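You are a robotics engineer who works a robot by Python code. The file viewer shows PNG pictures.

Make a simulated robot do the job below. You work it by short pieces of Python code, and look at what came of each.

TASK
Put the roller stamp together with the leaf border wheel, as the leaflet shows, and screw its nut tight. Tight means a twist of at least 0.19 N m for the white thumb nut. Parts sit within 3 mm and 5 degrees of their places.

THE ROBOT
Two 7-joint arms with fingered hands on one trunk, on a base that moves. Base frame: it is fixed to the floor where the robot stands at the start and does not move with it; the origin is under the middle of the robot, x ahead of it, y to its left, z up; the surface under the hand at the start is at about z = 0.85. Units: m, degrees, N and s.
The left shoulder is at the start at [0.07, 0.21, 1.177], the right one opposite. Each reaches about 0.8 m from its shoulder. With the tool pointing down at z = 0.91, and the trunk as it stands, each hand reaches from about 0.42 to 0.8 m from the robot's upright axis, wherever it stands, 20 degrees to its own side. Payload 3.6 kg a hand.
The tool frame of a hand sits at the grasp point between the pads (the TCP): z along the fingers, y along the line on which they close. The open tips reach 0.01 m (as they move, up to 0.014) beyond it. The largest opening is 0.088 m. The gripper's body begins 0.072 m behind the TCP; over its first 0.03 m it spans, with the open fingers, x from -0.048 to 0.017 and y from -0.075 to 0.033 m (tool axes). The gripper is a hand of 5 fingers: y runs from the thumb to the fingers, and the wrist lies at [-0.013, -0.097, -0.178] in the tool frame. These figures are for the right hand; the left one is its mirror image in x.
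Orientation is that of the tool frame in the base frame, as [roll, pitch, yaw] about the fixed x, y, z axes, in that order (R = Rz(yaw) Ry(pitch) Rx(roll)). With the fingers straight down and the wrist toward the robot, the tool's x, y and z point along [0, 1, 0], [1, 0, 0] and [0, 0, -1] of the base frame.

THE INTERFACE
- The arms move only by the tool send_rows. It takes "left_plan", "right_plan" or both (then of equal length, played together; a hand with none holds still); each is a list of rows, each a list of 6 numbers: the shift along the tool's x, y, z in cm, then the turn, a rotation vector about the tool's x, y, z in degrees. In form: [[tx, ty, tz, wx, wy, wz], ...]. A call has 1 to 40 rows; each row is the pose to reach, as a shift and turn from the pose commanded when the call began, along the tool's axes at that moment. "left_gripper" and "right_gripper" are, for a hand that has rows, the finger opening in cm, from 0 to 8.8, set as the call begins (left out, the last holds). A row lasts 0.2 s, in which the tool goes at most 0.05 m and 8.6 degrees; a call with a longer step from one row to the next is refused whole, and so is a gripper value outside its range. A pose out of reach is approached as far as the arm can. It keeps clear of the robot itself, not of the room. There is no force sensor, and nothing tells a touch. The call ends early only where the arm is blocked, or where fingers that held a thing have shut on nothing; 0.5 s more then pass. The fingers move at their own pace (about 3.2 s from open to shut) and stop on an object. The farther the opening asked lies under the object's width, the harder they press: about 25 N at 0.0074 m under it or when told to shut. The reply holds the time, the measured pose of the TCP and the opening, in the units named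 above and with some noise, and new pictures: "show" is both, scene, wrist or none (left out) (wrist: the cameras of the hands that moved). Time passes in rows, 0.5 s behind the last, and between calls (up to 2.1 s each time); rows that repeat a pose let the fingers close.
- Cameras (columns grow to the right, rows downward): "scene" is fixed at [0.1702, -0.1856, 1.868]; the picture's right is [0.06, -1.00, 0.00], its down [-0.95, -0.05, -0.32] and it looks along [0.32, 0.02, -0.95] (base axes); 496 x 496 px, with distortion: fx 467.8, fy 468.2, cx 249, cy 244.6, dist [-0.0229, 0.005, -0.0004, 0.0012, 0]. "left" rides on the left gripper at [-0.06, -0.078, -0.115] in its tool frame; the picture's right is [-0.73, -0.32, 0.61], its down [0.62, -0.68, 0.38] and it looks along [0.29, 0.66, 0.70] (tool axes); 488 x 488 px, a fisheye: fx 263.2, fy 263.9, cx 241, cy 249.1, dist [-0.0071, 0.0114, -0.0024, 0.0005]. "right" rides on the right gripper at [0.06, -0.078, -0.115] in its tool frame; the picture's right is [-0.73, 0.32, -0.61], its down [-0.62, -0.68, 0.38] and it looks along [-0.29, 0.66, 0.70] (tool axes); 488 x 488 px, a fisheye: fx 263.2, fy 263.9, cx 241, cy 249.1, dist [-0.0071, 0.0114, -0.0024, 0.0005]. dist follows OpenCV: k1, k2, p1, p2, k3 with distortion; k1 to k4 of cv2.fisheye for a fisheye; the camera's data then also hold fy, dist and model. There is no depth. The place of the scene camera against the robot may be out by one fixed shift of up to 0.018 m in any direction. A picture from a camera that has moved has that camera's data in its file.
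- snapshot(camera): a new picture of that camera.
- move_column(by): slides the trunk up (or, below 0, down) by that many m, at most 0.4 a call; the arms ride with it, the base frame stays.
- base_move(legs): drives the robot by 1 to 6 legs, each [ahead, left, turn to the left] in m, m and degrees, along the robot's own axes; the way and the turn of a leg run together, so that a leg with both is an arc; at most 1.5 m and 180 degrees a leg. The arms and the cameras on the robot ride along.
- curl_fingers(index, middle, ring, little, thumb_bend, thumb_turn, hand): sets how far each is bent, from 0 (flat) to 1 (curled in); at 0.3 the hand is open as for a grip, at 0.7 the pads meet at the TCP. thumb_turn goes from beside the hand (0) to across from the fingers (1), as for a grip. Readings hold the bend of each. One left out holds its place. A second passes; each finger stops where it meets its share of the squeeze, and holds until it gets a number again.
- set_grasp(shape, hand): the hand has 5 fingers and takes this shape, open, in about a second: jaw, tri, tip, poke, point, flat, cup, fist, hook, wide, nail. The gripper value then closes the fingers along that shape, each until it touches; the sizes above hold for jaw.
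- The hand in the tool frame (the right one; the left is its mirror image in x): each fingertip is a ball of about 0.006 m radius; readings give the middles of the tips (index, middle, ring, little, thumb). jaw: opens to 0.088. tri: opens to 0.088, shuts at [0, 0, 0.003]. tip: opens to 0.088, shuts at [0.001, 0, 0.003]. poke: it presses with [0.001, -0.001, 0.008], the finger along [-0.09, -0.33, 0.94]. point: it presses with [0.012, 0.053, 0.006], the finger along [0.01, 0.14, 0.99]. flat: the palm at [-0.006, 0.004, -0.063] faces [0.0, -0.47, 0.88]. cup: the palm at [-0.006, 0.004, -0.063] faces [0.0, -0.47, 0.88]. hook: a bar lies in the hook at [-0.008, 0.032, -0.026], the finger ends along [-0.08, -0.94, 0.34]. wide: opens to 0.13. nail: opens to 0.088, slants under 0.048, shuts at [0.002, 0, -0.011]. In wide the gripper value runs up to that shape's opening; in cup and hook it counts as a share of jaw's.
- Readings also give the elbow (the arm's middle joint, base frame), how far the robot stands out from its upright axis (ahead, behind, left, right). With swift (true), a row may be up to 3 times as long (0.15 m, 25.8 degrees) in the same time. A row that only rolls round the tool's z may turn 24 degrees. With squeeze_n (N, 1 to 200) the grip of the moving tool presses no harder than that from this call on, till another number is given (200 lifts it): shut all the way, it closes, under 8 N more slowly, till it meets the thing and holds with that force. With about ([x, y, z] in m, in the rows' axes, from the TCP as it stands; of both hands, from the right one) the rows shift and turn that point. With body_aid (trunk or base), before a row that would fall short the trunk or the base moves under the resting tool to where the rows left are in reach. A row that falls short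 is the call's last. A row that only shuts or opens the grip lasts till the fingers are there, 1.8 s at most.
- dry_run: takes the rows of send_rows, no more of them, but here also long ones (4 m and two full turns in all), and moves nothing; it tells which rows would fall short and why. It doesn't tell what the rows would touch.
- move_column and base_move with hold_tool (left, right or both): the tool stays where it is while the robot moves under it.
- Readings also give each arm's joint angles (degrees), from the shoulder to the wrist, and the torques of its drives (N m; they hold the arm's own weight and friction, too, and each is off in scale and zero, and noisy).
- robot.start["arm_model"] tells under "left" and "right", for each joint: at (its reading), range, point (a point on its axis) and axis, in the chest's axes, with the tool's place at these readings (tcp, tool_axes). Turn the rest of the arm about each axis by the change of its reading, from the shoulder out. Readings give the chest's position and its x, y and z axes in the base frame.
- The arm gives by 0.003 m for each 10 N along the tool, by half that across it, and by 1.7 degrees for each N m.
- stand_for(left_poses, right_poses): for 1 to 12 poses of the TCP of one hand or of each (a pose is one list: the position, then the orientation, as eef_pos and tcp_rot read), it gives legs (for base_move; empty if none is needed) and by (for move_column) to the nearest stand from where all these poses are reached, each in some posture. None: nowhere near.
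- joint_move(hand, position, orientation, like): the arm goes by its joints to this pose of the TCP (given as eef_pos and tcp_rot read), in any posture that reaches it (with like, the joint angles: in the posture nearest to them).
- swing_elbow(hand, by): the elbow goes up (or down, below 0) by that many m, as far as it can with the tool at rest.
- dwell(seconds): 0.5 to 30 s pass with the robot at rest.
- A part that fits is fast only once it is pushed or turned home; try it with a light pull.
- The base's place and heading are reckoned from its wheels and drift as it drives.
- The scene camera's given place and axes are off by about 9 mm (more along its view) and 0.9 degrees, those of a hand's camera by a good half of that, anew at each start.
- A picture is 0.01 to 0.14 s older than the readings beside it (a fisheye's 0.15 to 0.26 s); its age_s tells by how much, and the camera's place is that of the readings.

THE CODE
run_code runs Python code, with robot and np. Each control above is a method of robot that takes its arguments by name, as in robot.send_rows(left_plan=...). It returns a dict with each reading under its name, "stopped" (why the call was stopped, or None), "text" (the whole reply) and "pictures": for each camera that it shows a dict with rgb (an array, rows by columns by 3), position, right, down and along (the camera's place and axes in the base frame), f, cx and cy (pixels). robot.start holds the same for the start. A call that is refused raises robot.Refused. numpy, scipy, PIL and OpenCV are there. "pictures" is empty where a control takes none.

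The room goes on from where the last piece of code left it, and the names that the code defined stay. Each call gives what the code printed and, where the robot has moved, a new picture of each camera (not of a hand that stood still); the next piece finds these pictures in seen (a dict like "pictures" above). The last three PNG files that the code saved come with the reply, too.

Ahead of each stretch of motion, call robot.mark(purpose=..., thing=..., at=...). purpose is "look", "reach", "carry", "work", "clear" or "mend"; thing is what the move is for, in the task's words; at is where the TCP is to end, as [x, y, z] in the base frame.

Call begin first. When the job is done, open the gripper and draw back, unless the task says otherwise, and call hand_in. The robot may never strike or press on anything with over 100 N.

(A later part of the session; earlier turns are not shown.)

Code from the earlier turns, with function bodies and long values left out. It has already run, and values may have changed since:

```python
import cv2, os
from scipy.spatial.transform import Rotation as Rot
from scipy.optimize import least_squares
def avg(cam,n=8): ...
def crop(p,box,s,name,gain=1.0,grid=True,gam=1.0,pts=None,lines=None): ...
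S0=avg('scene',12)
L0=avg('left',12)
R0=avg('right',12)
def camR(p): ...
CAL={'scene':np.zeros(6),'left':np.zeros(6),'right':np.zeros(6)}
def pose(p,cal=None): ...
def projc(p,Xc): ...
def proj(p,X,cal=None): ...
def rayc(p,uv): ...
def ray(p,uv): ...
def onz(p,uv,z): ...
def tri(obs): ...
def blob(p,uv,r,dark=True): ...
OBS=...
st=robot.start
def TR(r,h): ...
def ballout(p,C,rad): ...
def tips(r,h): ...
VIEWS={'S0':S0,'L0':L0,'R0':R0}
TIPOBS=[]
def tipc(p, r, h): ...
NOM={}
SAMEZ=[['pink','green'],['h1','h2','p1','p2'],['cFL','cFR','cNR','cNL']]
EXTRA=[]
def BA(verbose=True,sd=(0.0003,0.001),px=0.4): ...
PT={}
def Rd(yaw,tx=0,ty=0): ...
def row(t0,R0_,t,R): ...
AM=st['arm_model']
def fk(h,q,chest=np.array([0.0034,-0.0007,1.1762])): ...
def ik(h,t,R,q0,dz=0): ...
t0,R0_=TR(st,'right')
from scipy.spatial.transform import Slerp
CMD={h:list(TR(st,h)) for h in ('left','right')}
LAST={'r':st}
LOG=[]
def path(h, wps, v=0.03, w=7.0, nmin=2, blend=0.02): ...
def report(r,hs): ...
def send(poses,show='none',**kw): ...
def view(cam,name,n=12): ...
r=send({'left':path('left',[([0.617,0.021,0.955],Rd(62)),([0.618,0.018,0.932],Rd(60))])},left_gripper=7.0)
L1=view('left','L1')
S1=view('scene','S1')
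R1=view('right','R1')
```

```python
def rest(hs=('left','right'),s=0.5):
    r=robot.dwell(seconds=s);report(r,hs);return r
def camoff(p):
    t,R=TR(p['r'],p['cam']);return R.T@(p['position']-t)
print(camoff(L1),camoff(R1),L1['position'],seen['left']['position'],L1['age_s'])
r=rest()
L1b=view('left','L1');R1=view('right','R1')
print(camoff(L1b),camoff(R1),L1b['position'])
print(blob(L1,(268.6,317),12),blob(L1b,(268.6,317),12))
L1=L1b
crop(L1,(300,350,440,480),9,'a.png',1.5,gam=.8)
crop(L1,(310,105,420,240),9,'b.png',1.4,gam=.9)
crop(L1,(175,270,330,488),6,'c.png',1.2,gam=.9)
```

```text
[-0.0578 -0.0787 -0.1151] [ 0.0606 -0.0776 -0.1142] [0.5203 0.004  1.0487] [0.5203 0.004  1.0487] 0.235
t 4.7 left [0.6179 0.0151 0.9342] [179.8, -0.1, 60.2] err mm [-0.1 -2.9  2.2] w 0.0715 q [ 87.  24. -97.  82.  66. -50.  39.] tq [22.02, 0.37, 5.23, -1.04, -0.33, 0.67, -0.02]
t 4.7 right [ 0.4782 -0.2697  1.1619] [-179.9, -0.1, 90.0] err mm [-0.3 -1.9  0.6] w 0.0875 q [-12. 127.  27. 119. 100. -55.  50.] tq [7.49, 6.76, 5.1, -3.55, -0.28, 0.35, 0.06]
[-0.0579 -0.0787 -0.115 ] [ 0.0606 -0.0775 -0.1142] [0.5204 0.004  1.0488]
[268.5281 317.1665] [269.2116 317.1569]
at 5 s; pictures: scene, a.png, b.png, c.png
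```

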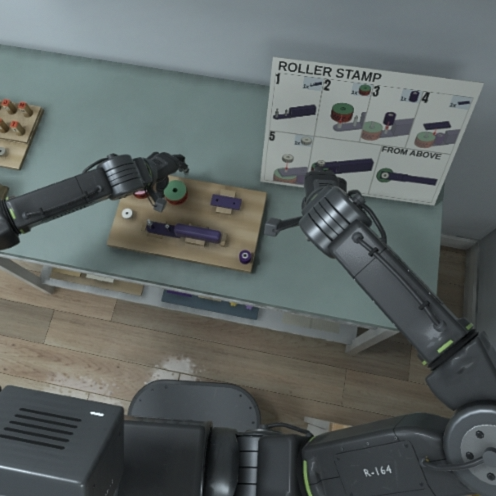

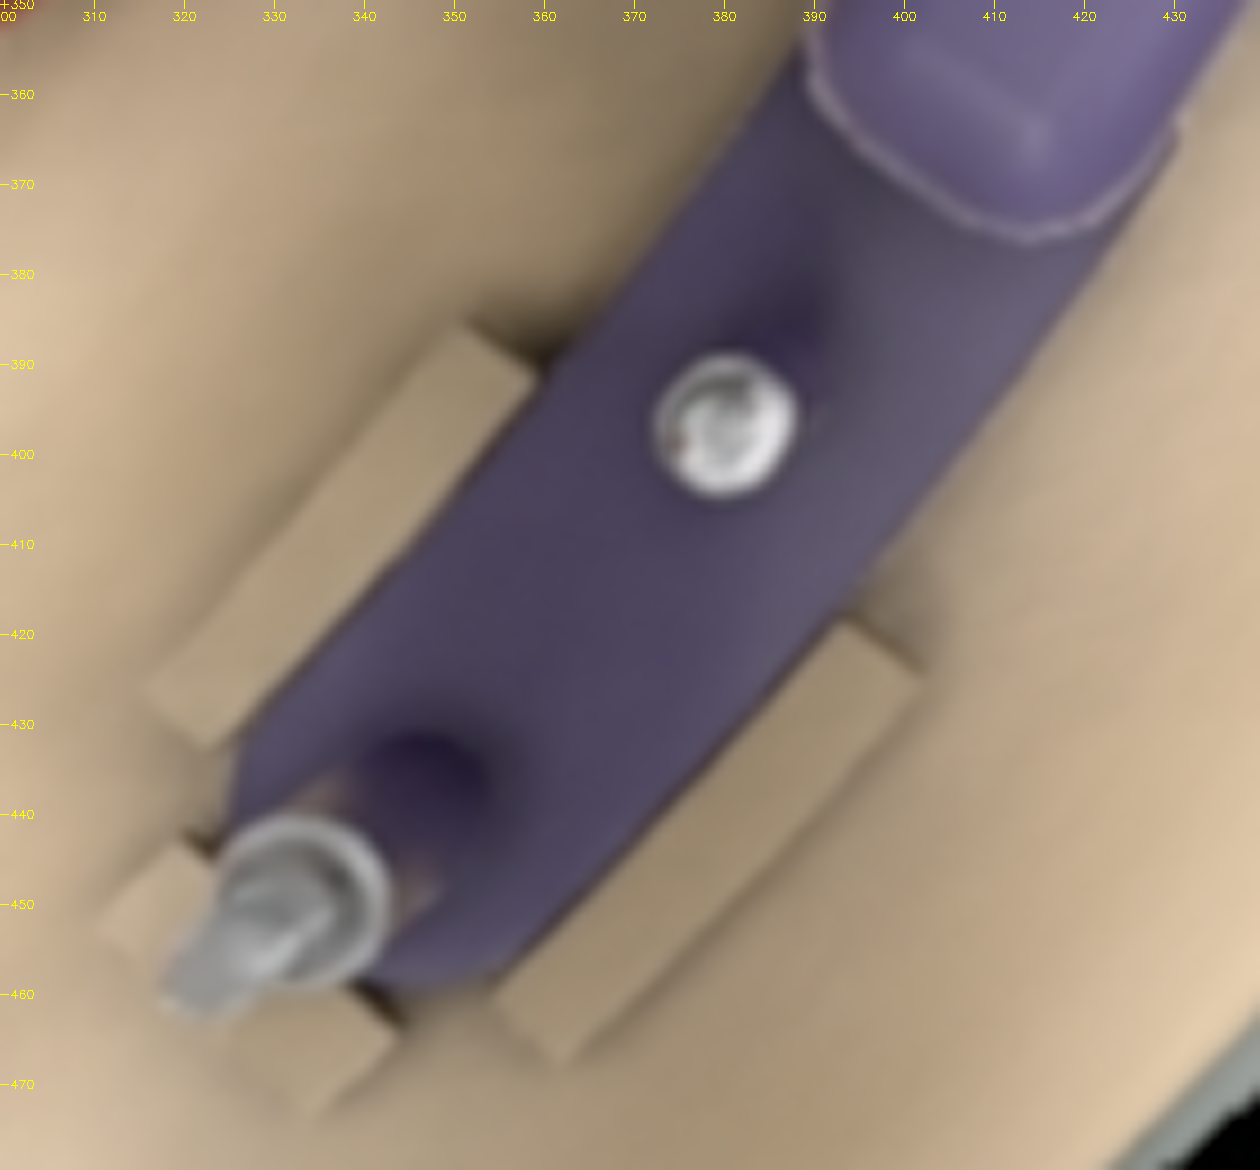

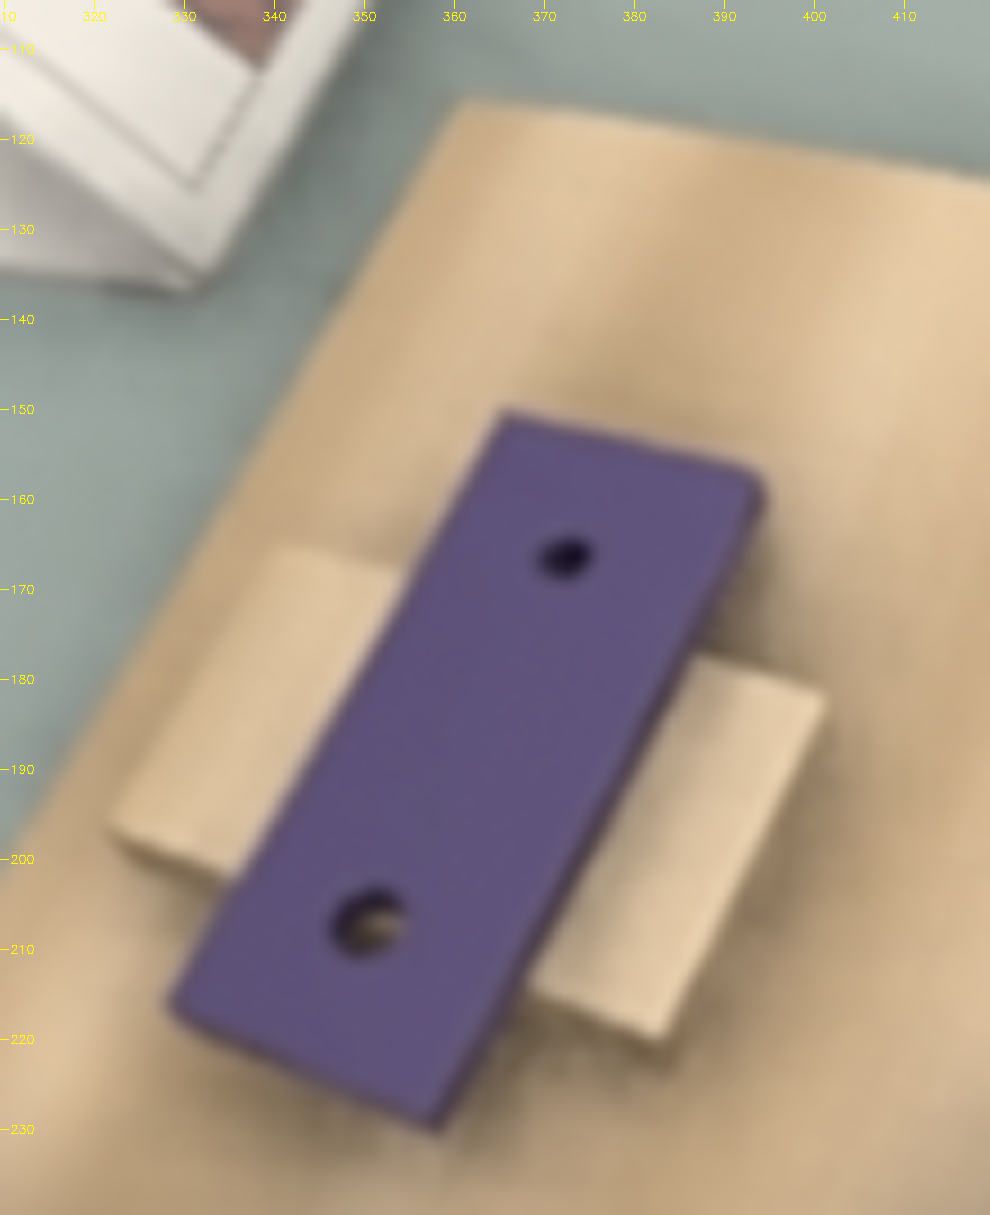

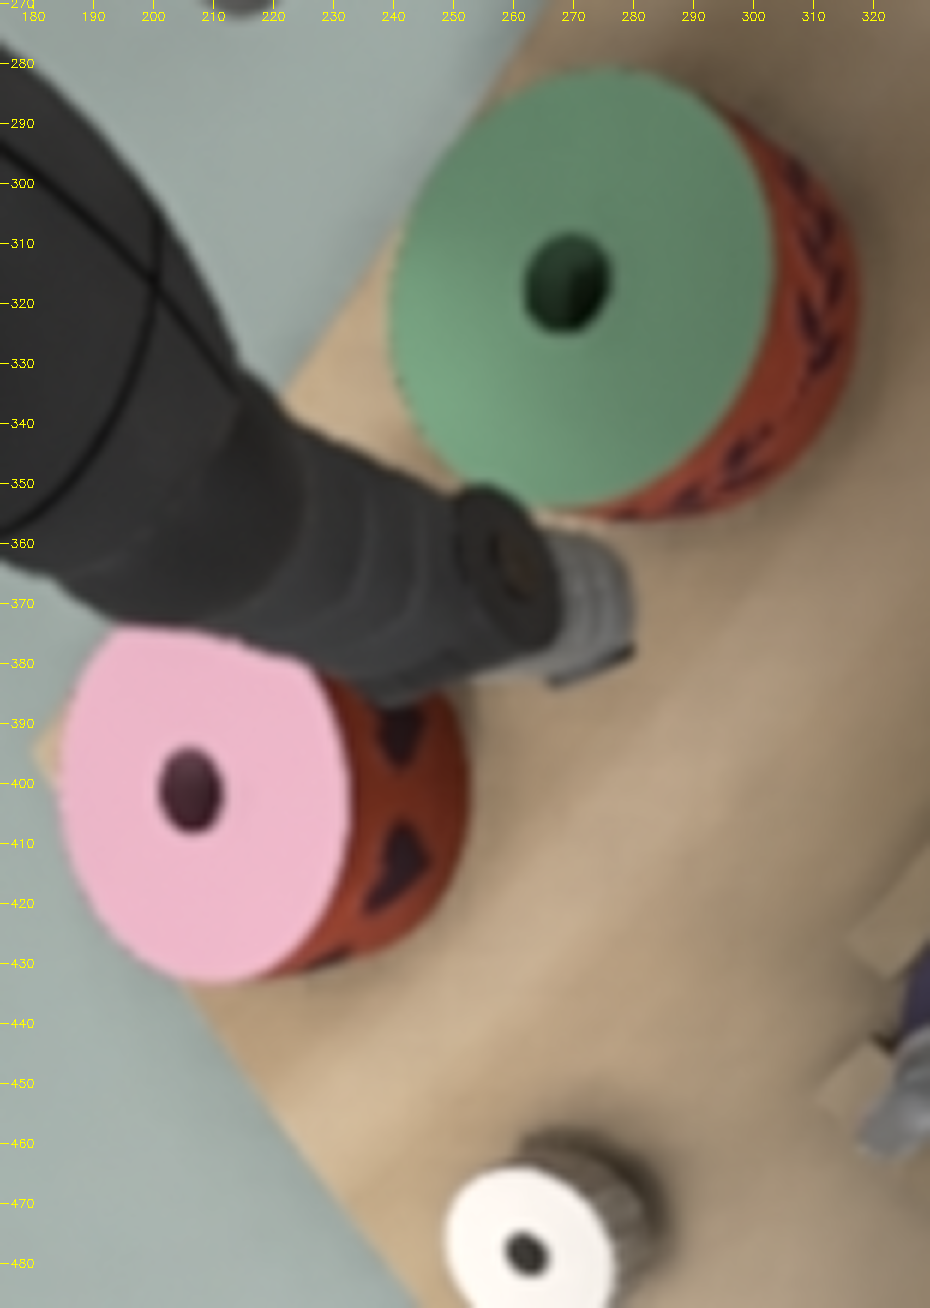

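```python
print(R0['position'],R1['position'],np.degrees(Rot.from_matrix(camR(R1)@camR(R0).T).as_rotvec()))
for k in ('pink','green','h1'):
    uv=OBS[k][2][1];print(k,blob(R0,uv,4.5),blob(R1,uv,4.5),proj(R0,PT[k]),proj(R1,PT[k]))
print(blob(S0,(174.4,189.7),4),blob(S1,(174.4,189.7),4),S1['position'])
VIEWS['L1']=L1
def add(p,**kw):
    VIEWS[p['name']]=p
    for k,uv in kw.items():
        OBS[k]=[o for o in OBS.get(k,[]) if o[0]['name']!=p['name']]+[(p,np.array(uv,float))]
add(L1,green=(269.1,316.7),pink=(206.3,401.2),nut=blob(L1,(262.2,478.4),6),h1=(350.6,207.2),h2=(372.3,166.4),cFR=(360.6,115.4),p1=(327.9,215.6),p2=(365.2,149.8),axtip=(321.8,459.0),pintip=(380.1,397.6),
    axsh=(333.2,449.8),pinsh=(380.2,396.8),p3=(358.3,228.0),p4=(393.8,156.6),b1=(321.3,196.3),b2=(383.2,220.3),b3=(401.5,181.8))
add(L0,axsh=(404.2,301.2),pinsh=(434.5,280.9),p3=(448.2,201.3),p4=(482.6,173.8),b1=(434.6,173.9),b2=(462.3,203.2),b3=(480.2,188.6),axtip=(403.9,298.0))
add(R0,p3=(69.0,207.9),p4=(95.3,237.0),b2=(68.7,219.7),b3=(82.4,235.6))
SAMEZ[1]+=['p3','p4'];SAMEZ+=[['b1','b2','b3'],['axsh','pinsh']]
BA(sd=(0.0005,0.001))
```

```text
[ 0.3998 -0.2083  1.2766] [ 0.4009 -0.2093  1.2763] [ 0.0461  0.1035 -0.0352]
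pink [ 26.1928 135.111 ] [ 28.5096 138.2203] [[ 26.2637 135.0643]] [[ 25.8197 134.7092]]
green [ 48.4868 164.1891] [ 48.2354 164.1781] [[ 48.4887 164.1679]] [[ 48.0232 163.7798]]
h1 [ 80.2016 208.47  ] [ 79.8808 208.2171] [[ 80.1835 208.5698]] [[ 79.7346 208.1777]]
[174.5041 189.6321] [174.5734 189.712 ] [ 0.1702 -0.1856  1.868 ]
scene [ -0.7   1.6 -20.8] [-0.11 -0.15 -0.12] +- [6.1 6.2 3.7] [0.33 0.32 0.19]
left [ 3.1 -3.5 -1.4] [-0.02  0.18  0.39] +- [0.6 0.8 1. ] [0.22 0.17 0.15]
right [-0.5  0.7 -0.3] [0.22 0.01 0.26] +- [0.6 0.8 1. ] [0.22 0.17 0.14]
pink [0.631  0.1025 0.8955] [1.3 0.8 1.6] S0:0.0 L0:0.1 R0:0.2 L1:0.1
green [0.6198 0.0184 0.8955] [1.2 0.6 1.6] S0:0.2 L0:0.1 R0:0.0 L1:0.1
nut [0.5611 0.126  0.8822] [1.2 1.  1.8] S0:0.1 L0:0.0 L1:0.0
h1 [ 0.6061 -0.0809  0.8817] [1.1 0.6 1.5] S0:0.3 L0:0.4 R0:0.2 L1:0.2
h2 [ 0.601  -0.1212  0.8817] [1.2 0.7 1.5] S0:0.2 L0:0.2 R0:0.1 L1:0.0
ink [ 0.4713 -0.1552  0.8929] [2.  1.2 7.9] S0:0.1 R0:0.1
cFL [0.6837 0.1398 0.8686] [1.6 1.  1.8] S0:0.2 L0:0.1 R0:0.1
cFR [ 0.639  -0.1954  0.8686] [1.4 1.  1.7] S0:0.2 L0:0.2 R0:0.1 L1:0.0
cNR [ 0.4412 -0.1712  0.8686] [1.  0.9 1.8] S0:0.2 R0:0.2
p1 [ 0.6215 -0.0693  0.8817] [1.2 0.6 1.5] S0:0.1 L0:0.6 R0:0.1 L1:0.3
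p2 [ 0.6126 -0.1378  0.8817] [1.2 0.8 1.5] S0:0.2 L0:0.2 R0:0.4 L1:0.1
cNL [0.4866 0.1662 0.8686] [1.1 1.1 1.8] S0:0.4 L0:0.2
axtip [0.5329 0.0652 0.9175] [0.9 0.8 1.7] S0:0.2 L1:0.3 L0:0.6
pintip [0.5275 0.0251 0.9038] [0.9 0.7 1.7] S0:0.3 L0:0.3 R0:0.2 L1:0.2
axsh [0.533  0.0652 0.8998] [1.  0.8 1.7] L1:0.1 L0:0.3
pinsh [0.5279 0.0253 0.8998] [0.9 0.7 1.7] L1:0.2 L0:0.4
p3 [ 0.5934 -0.0659  0.8816] [1.1 0.6 1.5] L1:0.2 L0:0.7 R0:0.2
p4 [ 0.5854 -0.1341  0.8816] [1.1 0.7 1.5] L1:0.2 L0:0.4 R0:0.1
b1 [ 0.6391 -0.0878  0.8759] [1.4 0.8 1.7] L1:0.1 L0:0.2
b2 [ 0.5795 -0.0794  0.8759] [1.1 0.7 1.6] L1:0.1 L0:0.2 R0:0.2
b3 [ 0.5751 -0.1153  0.8759] [1.1 0.8 1.6] L1:0.2 L0:0.3 R0:0.2
L0 [ 0.15 -0.15 -0.04] [ 0.   -0.   -0.01]
R0 [0.13 0.05 0.1 ] [ 0.01 -0.02 -0.01]
L1 [-0.27  0.1  -0.09] [0.01 0.01 0.01]
at 5 s; pictures: none, as the robot has not moved
```

```python
from scipy.ndimage import map_coordinates, gaussian_filter1d
def circ(C,r,ax=(0,0,1),a=None):
    ax=np.array(ax,float);ax/=np.linalg.norm(ax);e1=np.cross([0,1,0],ax);e1/=np.linalg.norm(e1);e2=np.cross(ax,e1)
    a=np.radians(np.arange(0,361,6) if a is None else np.array(a,float))
    return np.array(C)+r*(np.outer(np.cos(a),e1)+np.outer(np.sin(a),e2))
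def edges(p,UV,N,rng=3,thr=4):
    s=np.arange(-rng-1.5,rng+1.51,0.1);out=[];ok=[]
    for uv,n in zip(UV,N):
        Q=uv+np.outer(s,n)
        pr=np.array([map_coordinates(p['rgb'][:,:,c],[Q[:,1],Q[:,0]],order=1,mode='nearest') for c in range(3)])
        g=np.linalg.norm(gaussian_filter1d(pr,6,axis=1,order=1),axis=0)*10
        m=np.abs(s)<=rng;i=np.argmax(np.where(m,g,0))
        ok.append(g[i]>thr and abs(s[i])<rng-0.15 and 1<uv[0]<p['rgb'].shape[1]-2 and 1<uv[1]<p['rgb'].shape[0]-2);out.append(uv+s[i]*n)
    return np.array(out),np.array(ok)
def fitcurves(model,x0,prior=None,rngs=(4,2.5,1.5),thr=6,verbose=True):
    # model(x)-> list of (view, 3D pts, 3D pts a little farther along the curve)
    x=np.array(x0,float)
    for rng in rngs:
        D=[]
        for p,A,B in model(x):
            a=proj(p,A);t=proj(p,B)-a;t/=np.linalg.norm(t,axis=1,keepdims=True);n=np.c_[t[:,1],-t[:,0]]
            e,ok=edges(p,a,n,rng,thr)
            if 'mask' in p: ok&=~p['mask'][np.clip(a[:,1].astype(int),0,487),np.clip(a[:,0].astype(int),0,487)]
            D.append((e,n,ok))
        def f(x):
            r=[(((proj(p,A)-e)*n).sum(1))[ok]/0.3 for (p,A,B),(e,n,ok) in zip(model(x),D)]
            if prior is not None: r.append((x-np.array(x0))/np.array(prior))
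            return np.concatenate(r)
        s=least_squares(f,x,loss='cauchy',f_scale=1.2,x_scale=0.001);x=s.x
    C=np.sqrt(np.diag(np.linalg.pinv(s.jac.T@s.jac)))
    if verbose: print('fit',x,'+-',C,'n',[int(d[2].sum()) for d in D],'med px %.2f'%(np.median(np.abs(s.fun))*.3))
    return x
def cc(p,C,r,ax=(0,0,1),a=None):
    a=np.arange(0,360,8.) if a is None else np.array(a,float)
    return (p,circ(C,r,ax,a),circ(C,r,ax,a+.5))
def facing(p,C,half=70,step=6):
    o=pose(p)[0]-C;m=np.degrees(np.arctan2(o[1],o[0]));return np.arange(m-half,m+half+.1,step)
g=PT['green']
fa={p['name']:facing(p,g) for p in (L0,L1,R0)}
def m(x): return sum([[cc(p,x[:3],x[3]),cc(p,x[:3],x[4],a=np.arange(0,360,15)),cc(p,x[:3]-[0,0,x[5]],x[6],a=fa[p['name']])] for p in (L0,L1,R0)],[])
xw=fitcurves(m,[*g,.025,.0056,.025,.025])
print('axle',fitcurves(lambda x:[cc(L1,[x[0],x[1],.8998],x[2])],[*PT['axsh'][:2],.0055]))
print('pin',fitcurves(lambda x:[cc(L1,[x[0],x[1],.8998],x[2])],[*PT['pinsh'][:2],.004],rngs=(2,1.5)))
for k,rr in (('h1',.0035),('h2',.0027)): print(k,fitcurves(lambda x:[cc(L1,[x[0],x[1],.8817],x[2])],[*PT[k][:2],rr],rngs=(2,1.5)))
print('nut',fitcurves(lambda x:[cc(p,[x[0],x[1],.8822],x[k]) for p in (L0,L1) for k in (2,3)],[*PT['nut'][:2],.012,.0025],rngs=(2,1.5)))
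print('ink',fitcurves(lambda x:[cc(p,[x[0],x[1],.8955],x[k]) for p in (R0,) for k in (2,3,4)],[*PT['ink'][:2],.012,.007,.004],rngs=(1.5,1.2)))
A=PT['axsh']
crop(L1,(230,270,440,480),6,'a.png',1.4,gam=.9,lines=[proj(L1,c[1]) for c in m(xw)[3:6]]+[proj(L1,circ([A[0],A[1],z],r)) for z,r in ((.8998,.005),(.874,.005),(.9175,.0025))])
```

```text
fit [0.6196 0.0184 0.8956 0.0262 0.0058 0.0262 0.026 ] +- [0.0001 0.     0.0002 0.     0.0001 0.0004 0.0002] n [45, 24, 24, 44, 24, 24, 45, 24, 24] med px 0.19
fit [0.5333 0.0654 0.0061] +- [0.0001 0.0001 0.0001] n [38] med px 0.11
axle [0.5333 0.0654 0.0061]
fit [0.5282 0.0254 0.0041] +- [0. 0. 0.] n [44] med px 0.14
pin [0.5282 0.0254 0.0041]
fit [ 0.6061 -0.0809  0.0034] +- [0.0001 0.0001 0.    ] n [44] med px 0.09
h1 [ 0.6061 -0.0809  0.0034]
fit [ 0.6009 -0.1211  0.0022] +- [0.0001 0.0001 0.    ] n [45] med px 0.08
h2 [ 0.6009 -0.1211  0.0022]
fit [0.5611 0.126  0.012  0.0028] +- [0. 0. 0. 0.] n [45, 45, 30, 45] med px 0.11
nut [0.5611 0.126  0.012  0.0028]
fit [ 0.4707 -0.1557  0.0128  0.0069  0.0033] +- [0.0001 0.0001 0.0001 0.0001 0.0001] n [43, 45, 45] med px 0.05
ink [ 0.4707 -0.1557  0.0128  0.0069  0.0033]
at 5 s; pictures: a.png
```

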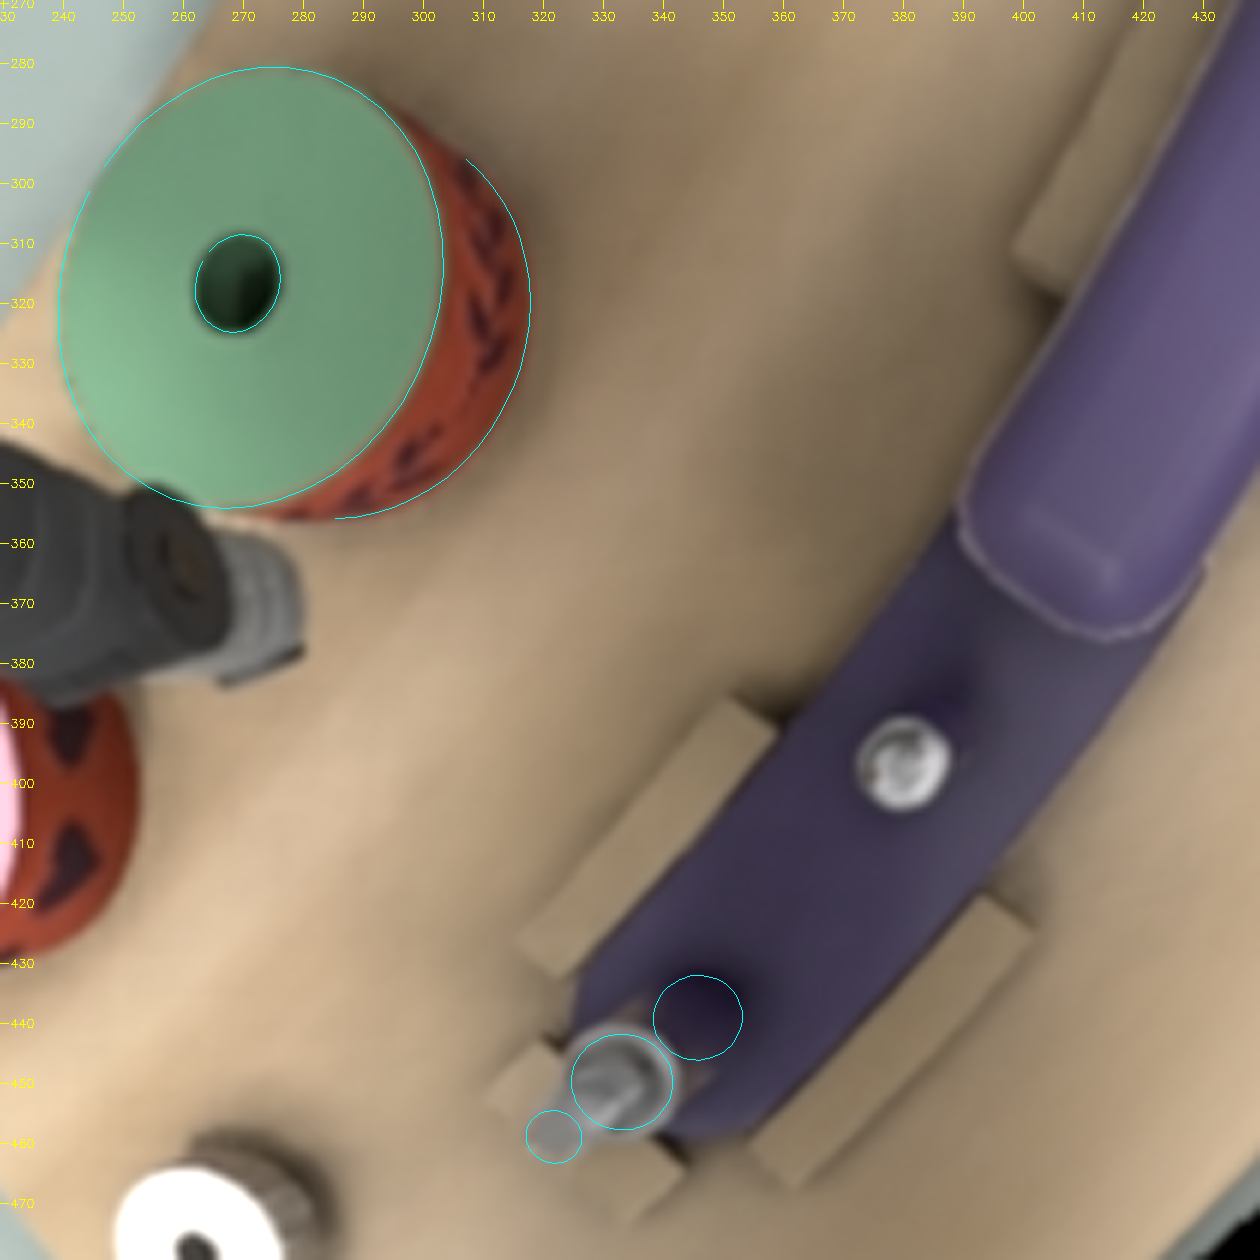

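```python
Rn=np.array([[-0.7263,0.3219,-0.6073],[-0.6232,-0.6813,0.3841],[-0.2901,0.6574,0.6954]]).T
U,_,Vt=np.linalg.svd(Rn);Rn=U@Vt
Rl=Rn*np.array([[1,-1,-1],[-1,1,1],[-1,1,1]])
NOM.update({'right':(np.array([0.0597,-0.0783,-0.115]),Rn),'left':(np.array([-0.0597,-0.0783,-0.115]),Rl)})
print(Rl.T)
def tool(p):
    d=p.get('d',np.zeros(6));R=Rot.from_rotvec(d[3:]).as_matrix()@camR(p)@NOM[p['cam']][1].T
    return p['position']+d[:3]-R@NOM[p['cam']][0],R
def eul(R): return np.round(Rot.from_matrix(R).as_euler('xyz',degrees=True),2)
for p in (L0,R0,L1,R1): print(tool(p)[0],eul(tool(p)[1]))
off=tool(L1)[0]-CMD['left'][0];print(off)
goal=np.array([0.6198,0.0183,0.8895])
r=send({'left':path('left',[(goal-off,Rd(60))],v=.015)})
L2=view('left','L2');R2=view('right','R2')
print(tool(L2)[0],eul(tool(L2)[1]),camoff(L2))
crop(L2,(150,180,350,400),5,'a.png',1.4,gam=.9,lines=[ballout(L2,c,.006) for c in tips(r,'left')]+[proj(L2,circ(xw[:3],xw[3]))])
crop(R2,(0,90,130,220),8,'b.png',1.4,gam=.9)
```

```text
[[-0.7263 -0.3219  0.6073]
 [ 0.6232 -0.6813  0.3841]
 [ 0.2901  0.6574  0.6954]]
[0.548  0.1522 1.0807] [-179.92   -0.03   90.13]
[ 0.4781 -0.2678  1.1615] [-179.9    -0.03   90.03]
[0.6179 0.017  0.9339] [179.9   -0.01  60.24]
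[ 0.4788 -0.2688  1.1609] [-179.78   -0.08   90.  ]
[-0.0001 -0.001   0.0019]
t 5.9 left [0.6184 0.019  0.8873] [179.8, -0.1, 60.2] err mm [-1.5 -0.3 -0.3] w 0.0715 q [ 82.  23. -98.  79.  62. -46.  39.] tq [21.3, 0.42, 5.18, -0.83, -0.26, 0.74, -0.05]
[0.6199 0.0182 0.8875] [179.8   -0.04  60.03] [-0.0593 -0.0767 -0.1153]
at 6 s; pictures: scene, left, a.png, b.png
```

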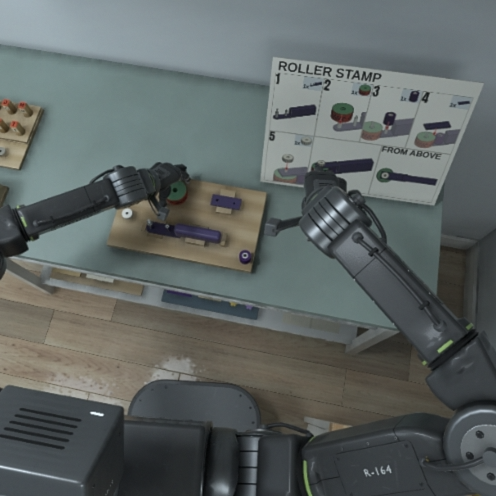

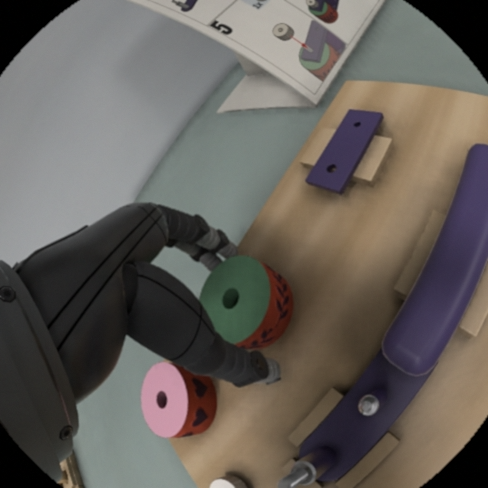

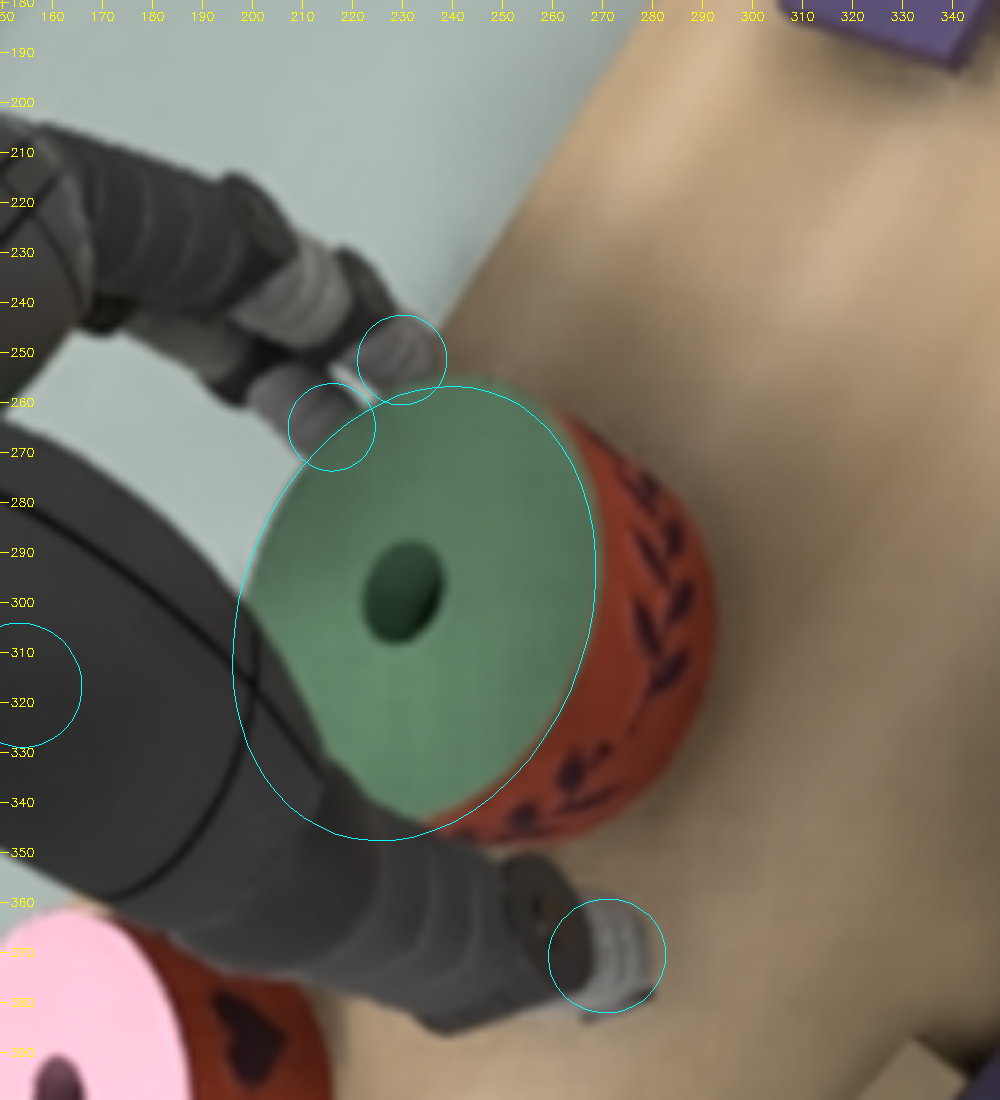

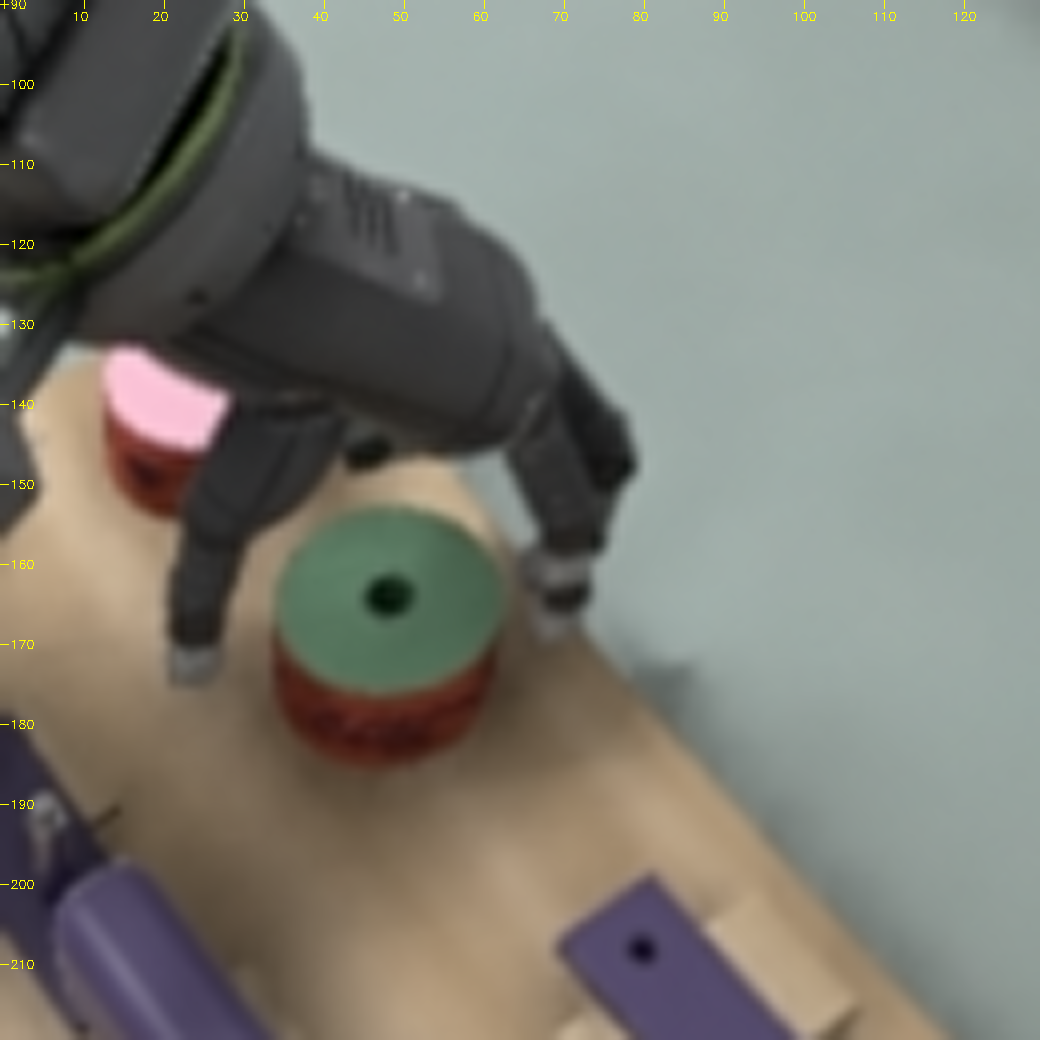

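```python
RAD={'green':[.0058,.0262],'pink':[.0058,.0262],'h1':[.0034],'h2':[.0022],'nut':[.0028,.012],'axsh':[.0061],'pinsh':[.0041],'ink':[.0033,.0069]}
def meas(p,k,rngs=(3.5,2,1.5)):
    z=PT[k][2]
    x=fitcurves(lambda x:[cc(p,[x[0],x[1],z],r+x[2+i]) for i,r in enumerate(RAD[k])],[*PT[k][:2]]+[0]*len(RAD[k]),prior=[.01,.01]+[.0001]*len(RAD[k]),rngs=rngs,verbose=False)
    return proj(p,[x[0],x[1],z])[0]
def seg(p,A,B,n=14):
    A=np.array(A);B=np.array(B);t=np.linspace(0,1,n)[:,None];X=A+(B-A)*t;return (p,X,X+(B-A)*.01)
NB={'cFL':('cFR','cNL'),'cFR':('cFL','cNR'),'cNR':('cFR','cNL'),'cNL':('cFL','cNR')}
def corner(p,k):
    C=PT[k];ds=[(PT[j]-C)/np.linalg.norm(PT[j]-C) for j in NB[k]]
    x=fitcurves(lambda x:[seg(p,np.r_[x,C[2]]+d*.004,np.r_[x,C[2]]+d*.035) for d in ds],C[:2],prior=[.01,.01],rngs=(3.5,2),thr=2,verbose=False)
    return proj(p,[*x,C[2]])[0]
def auto(p,ks):
    d={k:(corner(p,k) if k in NB else meas(p,k)) for k in ks}
    print({k:np.round(v-proj(p,PT[k])[0],1).tolist() for k,v in d.items()});add(p,**d)
auto(L1,['green','pink','h1','h2','nut','axsh','pinsh','cFR'])
auto(L2,['green','pink','h1','h2','pinsh','cFR'])
TIPOBS+=[(L1,L1['r'],0,(229.6,252.0)),(L1,L1['r'],1,(214.6,263.8))][:0]
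BA(sd=(0.0005,0.001))
print(tool(L2)[0])
r=send({'left':[tuple(CMD['left'])]},left_gripper=4.2,squeeze_n=12)
print(r['left_fingertips'],r['left_bend'])
L3=view('left','L3')
crop(L3,(150,180,350,400),5,'a.png',1.4,gam=.9,lines=[ballout(L3,c,.006) for c in tips(r,'left')]+[proj(L2,circ(PT['green'],xw[3]))])
```

```text
{'green': [-0.1, 0.2], 'pink': [-0.0, 0.0], 'h1': [-0.0, 0.0], 'h2': [0.0, 0.2], 'nut': [-0.0, 0.0], 'axsh': [-0.6, 0.0], 'pinsh': [-0.4, -0.1], 'cFR': [0.1, 0.2]}
{'green': [1.5, -2.6], 'pink': [1.7, -3.4], 'h1': [-0.1, -0.6], 'h2': [-0.1, 0.1], 'pinsh': [0.7, -0.0], 'cFR': [0.1, 0.4]}
scene [ -1.2   2.2 -23. ] [-0.08 -0.1  -0.12] +- [6.1 6.2 3.6] [0.32 0.32 0.19]
left [ 3.  -3.  -1.6] [0.04 0.12 0.36] +- [0.6 0.8 1. ] [0.21 0.15 0.15]
right [-0.5  0.8 -0.4] [0.2  0.07 0.26] +- [0.6 0.8 1. ] [0.21 0.17 0.13]
pink [0.6321 0.1027 0.8943] [1.2 0.8 1.4] S0:0.1 L0:0.1 R0:0.2 L1:0.8 L2:1.4
green [0.6208 0.0182 0.8943] [1.1 0.6 1.4] S0:0.1 L0:0.1 R0:0.2 L1:0.8 L2:0.7
nut [0.5614 0.1263 0.8817] [1.1 0.9 1.7] S0:0.1 L0:0.1 L1:0.1
h1 [ 0.6069 -0.0812  0.881 ] [1.  0.6 1.3] S0:0.2 L0:0.4 R0:0.1 L1:0.3 L2:0.2
h2 [ 0.6016 -0.1215  0.881 ] [1.  0.6 1.3] S0:0.1 L0:0.3 R0:0.1 L1:0.2 L2:0.3
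ink [ 0.4715 -0.1556  0.8924] [1.9 1.2 7.8] S0:0.1 R0:0.1
cFL [0.6847 0.1402 0.8676] [1.4 0.9 1.5] S0:0.2 L0:0.1 R0:0.1
cFR [ 0.6399 -0.1961  0.8676] [1.2 0.9 1.4] S0:0.2 L0:0.3 R0:0.2 L1:0.2 L2:0.2
cNR [ 0.4414 -0.1716  0.8676] [1.  0.9 1.5] S0:0.2 R0:0.1
p1 [ 0.6222 -0.0695  0.881 ] [1.1 0.6 1.3] S0:0.1 L0:0.6 R0:0.1 L1:0.2
p2 [ 0.6132 -0.1383  0.881 ] [1.1 0.7 1.3] S0:0.1 L0:0.2 R0:0.5 L1:0.1
cNL [0.4868 0.1666 0.8676] [1.1 1.  1.5] S0:0.3 L0:0.2
axtip [0.533  0.0653 0.9173] [0.9 0.8 1.6] S0:0.3 L1:0.2 L0:0.6
pintip [0.5277 0.0253 0.9034] [0.9 0.6 1.6] S0:0.3 L0:0.4 R0:0.3 L1:0.2
axsh [0.5333 0.0653 0.9003] [0.9 0.7 1.6] L0:0.4 L1:0.2
pinsh [0.5278 0.0257 0.9004] [0.9 0.7 1.6] L0:0.5 L1:1.0 L2:1.0
p3 [ 0.5939 -0.0661  0.8809] [1.  0.6 1.3] L1:0.2 L0:0.7 R0:0.2
p4 [ 0.5858 -0.1346  0.881 ] [1.  0.7 1.3] L1:0.2 L0:0.4 R0:0.1
b1 [ 0.6398 -0.0881  0.8752] [1.3 0.7 1.5] L1:0.1 L0:0.2
b2 [ 0.5799 -0.0797  0.8752] [1.  0.6 1.5] L1:0.2 L0:0.3 R0:0.2
b3 [ 0.5756 -0.1157  0.8752] [1.  0.7 1.5] L1:0.2 L0:0.3 R0:0.2
L0 [ 0.19 -0.28 -0.06] [-0.   -0.01 -0.01]
R0 [ 0.14 -0.02  0.14] [ 0.   -0.02 -0.01]
L1 [-0.17 -0.12 -0.3 ] [-0.01  0.01 -0.  ]
L2 [-0.14  0.47  0.18] [0.02 0.   0.02]
[0.6198 0.0187 0.8877]
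t 7.3 left [0.6187 0.0193 0.8872] [179.8, -0.1, 60.2] err mm [-1.2 -0.  -0.4] w 0.0456 q [ 82.  23. -98.  79.  62. -46.  39.] tq [21.79, 0.49, 5.28, -0.48, -0.32, 0.7, -0.02]
[[-0.0067, 0.0287, 0.0029], [0.0068, 0.0283, 0.0036], [0.0212, -0.0062, -0.0495], [0.0298, -0.0066, -0.0546], [-0.0001, -0.0311, 0.0035]] [0.49, 0.5, 0.98, 0.99, 0.49, 1.0]
at 7 s; pictures: scene, left, a.png
```

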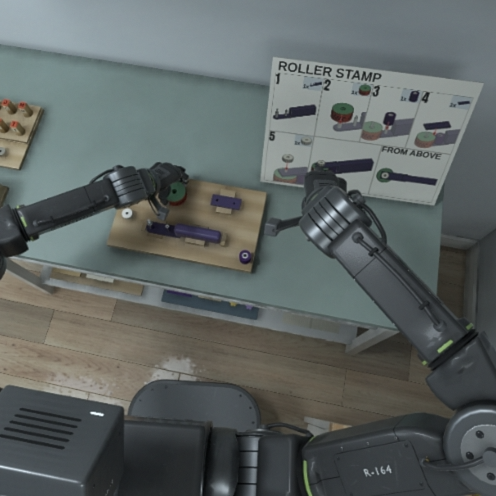

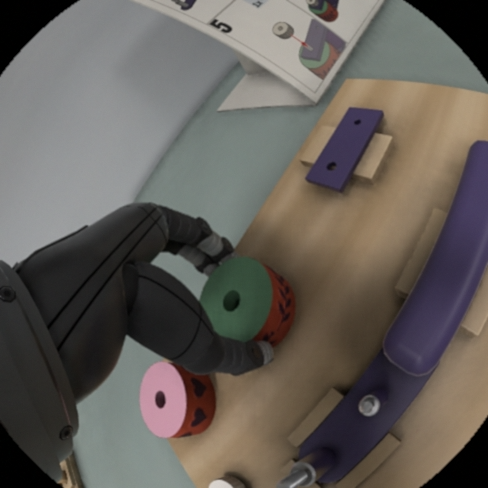

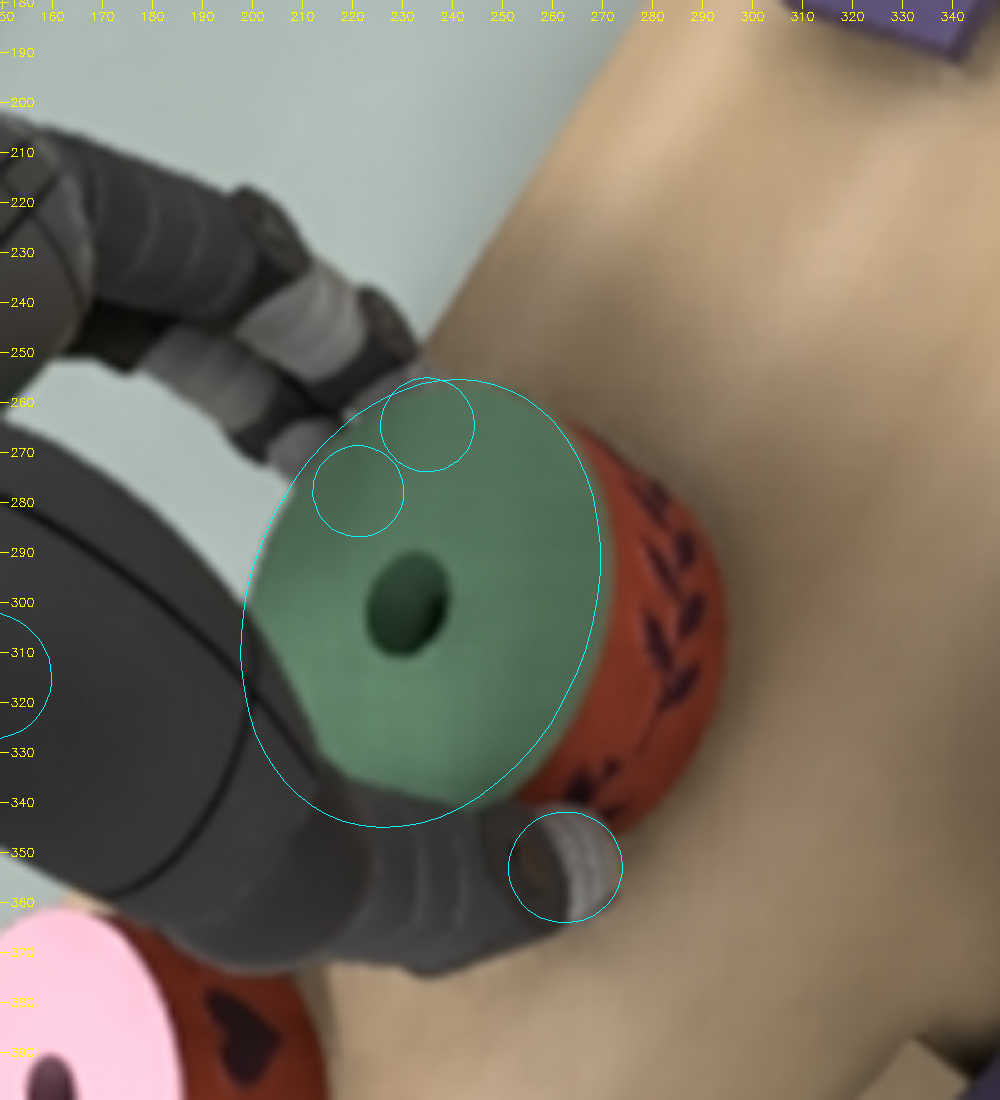

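```python
def drop(name):
    VIEWS.pop(name,None)
    for k in OBS: OBS[k]=[o for o in OBS[k] if o[0]['name']!=name]
drop('L2');BA(False,sd=(0.0005,0.001))
auto(L3,['pink','h1','h2','pinsh','cFR']);BA(sd=(0.0005,0.001))
def handmask(p):
    im=p['rgb'];mx=im.max(2);mn=im.min(2)
    m=((mx-mn)<0.10*mx+3)&(mx<120)
    m=cv2.morphologyEx(m.astype(np.uint8),cv2.MORPH_OPEN,np.ones((7,7),np.uint8))
    return cv2.dilate(m,np.ones((7,7),np.uint8))>0
def fitcyl(ps,C,r,rh,H,rngs=(5,3,1.5),ax=(0,0),extra=()):
    fa={p['name']:facing(p,np.array(C)) for p in ps}
    def m(x):
        a=np.array([x[3],x[4],1]);a=a/np.linalg.norm(a)
        return sum([[cc(p,x[:3],r,a),cc(p,x[:3],rh,a,a=np.arange(0,360,15)),cc(p,x[:3]-a*H,r-.0002,a,a=fa[p['name']])]+[cc(p,x[:3],e,a,a=np.arange(0,360,12)) for e in extra] for p in ps],[])
    x=fitcurves(m,[*C,*ax],prior=[.005,.005,.005,.1,.1],rngs=rngs,thr=4);return x,m(x)
x,_=fitcyl([L3],PT['green']+[-.001,0,0],.0262,.0058,.026)
t,R=tool(L3);Wt=R.T@(x[:3]-t);print('wheel in tool',Wt,t)
robot.mark(purpose='carry',thing='leaf border wheel',at=[0.534,0.065,0.894])
A=PT['axsh'];o=Rd(60)@Wt
goal=np.array([A[0]-o[0],A[1]-o[1]+.0008,0.941])
c=CMD['left'][0]
r=send({'left':path('left',[([c[0],c[1],0.935],Rd(60)),([0.585,0.037,0.947],Rd(60)),(goal,Rd(60))],v=.02,blend=.02)})
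r=rest(['left'])
L4=view('left','L4');print(tool(L4)[0],eul(tool(L4)[1]),camoff(L4))
crop(L4,(150,180,400,460),4.5,'a.png',1.4,gam=.9,pts=proj(L4,np.array(list(PT.values()))))
```

```text
{'pink': [-0.2, -3.4], 'h1': [-0.8, -2.2], 'h2': [-0.7, -1.8], 'pinsh': [-0.9, -4.5], 'cFR': [-0.4, -1.2]}
scene [ -0.6   1.9 -21.3] [-0.07 -0.14 -0.13] +- [6.1 6.2 3.6] [0.33 0.32 0.19]
left [ 3.  -2.9 -1.8] [0.11 0.11 0.31] +- [0.6 0.8 1. ] [0.21 0.15 0.15]
right [-0.5  1.  -0.4] [0.28 0.07 0.28] +- [0.6 0.8 1. ] [0.22 0.17 0.14]
pink [0.6316 0.1023 0.8955] [1.2 0.8 1.3] S0:0.1 L0:0.1 R0:0.2 L1:0.2 L3:0.3
green [0.6204 0.0183 0.8955] [1.1 0.6 1.4] S0:0.1 L0:0.2 R0:0.0 L1:0.1
nut [0.5616 0.126  0.8819] [1.1 0.9 1.7] S0:0.1 L0:0.0 L1:0.0
h1 [ 0.6066 -0.0812  0.8822] [1.  0.6 1.3] S0:0.2 L0:0.3 R0:0.1 L1:0.2 L3:0.0
h2 [ 0.6013 -0.1215  0.8822] [1.1 0.7 1.3] S0:0.2 L0:0.3 R0:0.0 L1:0.1 L3:0.1
ink [ 0.4717 -0.1555  0.8933] [2.  1.2 7.9] S0:0.1 R0:0.1
cFL [0.6841 0.1396 0.8691] [1.4 1.  1.4] S0:0.2 L0:0.1 R0:0.1
cFR [ 0.6393 -0.1957  0.8692] [1.2 0.9 1.4] S0:0.2 L0:0.3 R0:0.1 L1:0.1 L3:0.1
cNR [ 0.4416 -0.1715  0.8692] [1.  0.9 1.4] S0:0.2 R0:0.2
p1 [ 0.6219 -0.0696  0.8822] [1.1 0.6 1.3] S0:0.1 L0:0.6 R0:0.1 L1:0.3
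p2 [ 0.613  -0.1381  0.8822] [1.1 0.7 1.3] S0:0.1 L0:0.2 R0:0.5 L1:0.1
cNL [0.487  0.1659 0.8691] [1.1 1.  1.4] S0:0.4 L0:0.2
axtip [0.5332 0.065  0.9175] [0.9 0.8 1.6] S0:0.2 L1:0.2 L0:0.6
pintip [0.5279 0.025  0.9039] [0.9 0.7 1.6] S0:0.3 L0:0.3 R0:0.3 L1:0.2
axsh [0.5335 0.0652 0.9   ] [0.9 0.7 1.5] L0:0.2 L1:0.1
pinsh [0.5285 0.0252 0.9   ] [0.9 0.6 1.5] L0:0.3 L1:0.1 L3:0.1
p3 [ 0.5937 -0.0661  0.8821] [1.  0.6 1.3] L1:0.2 L0:0.7 R0:0.2
p4 [ 0.5857 -0.1344  0.8821] [1.  0.7 1.3] L1:0.2 L0:0.4 R0:0.1
b1 [ 0.6396 -0.0881  0.8763] [1.3 0.7 1.5] L1:0.1 L0:0.2
b2 [ 0.5799 -0.0797  0.8763] [1.  0.6 1.5] L1:0.1 L0:0.2 R0:0.2
b3 [ 0.5755 -0.1156  0.8763] [1.  0.7 1.4] L1:0.2 L0:0.3 R0:0.2
L0 [ 0.25 -0.3  -0.04] [-0.01 -0.01 -0.02]
R0 [0.16 0.02 0.14] [ 0.   -0.02 -0.01]
L1 [ 0.09 -0.32 -0.04] [-0.01 -0.   -0.02]
L3 [-0.59  0.82 -0.09] [0.02 0.01 0.04]
fit [ 0.6168  0.0191  0.8966  0.0001 -0.0117] +- [0.0001 0.0001 0.0002 0.0027 0.0046] n [31, 24, 19] med px 0.16
wheel in tool [-0.0017 -0.0022 -0.0093] [0.6196 0.0195 0.8873]
t 9.7 left [0.5361 0.0658 0.9428] [179.7, -0.1, 60.3] err mm [-0.2 -0.6  1.8] w 0.045 q [ 90.  40. -99. 108.  58. -54.  51.] tq [18.48, 0.69, 5.59, -0.75, -0.37, 0.59, -0.03]
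t 10.2 left [0.536  0.0656 0.9427] [179.7, -0.1, 60.2] err mm [-0.3 -0.8  1.7] w 0.045 q [ 90.  40. -99. 108.  58. -54.  50.] tq [19.0, -0.15, 5.49, -1.07, -0.37, 0.64, -0.03]
[0.5353 0.0663 0.9422] [179.85  -0.04  60.3 ] [-0.0595 -0.0788 -0.1147]
at 10 s; pictures: scene, left, a.png
```

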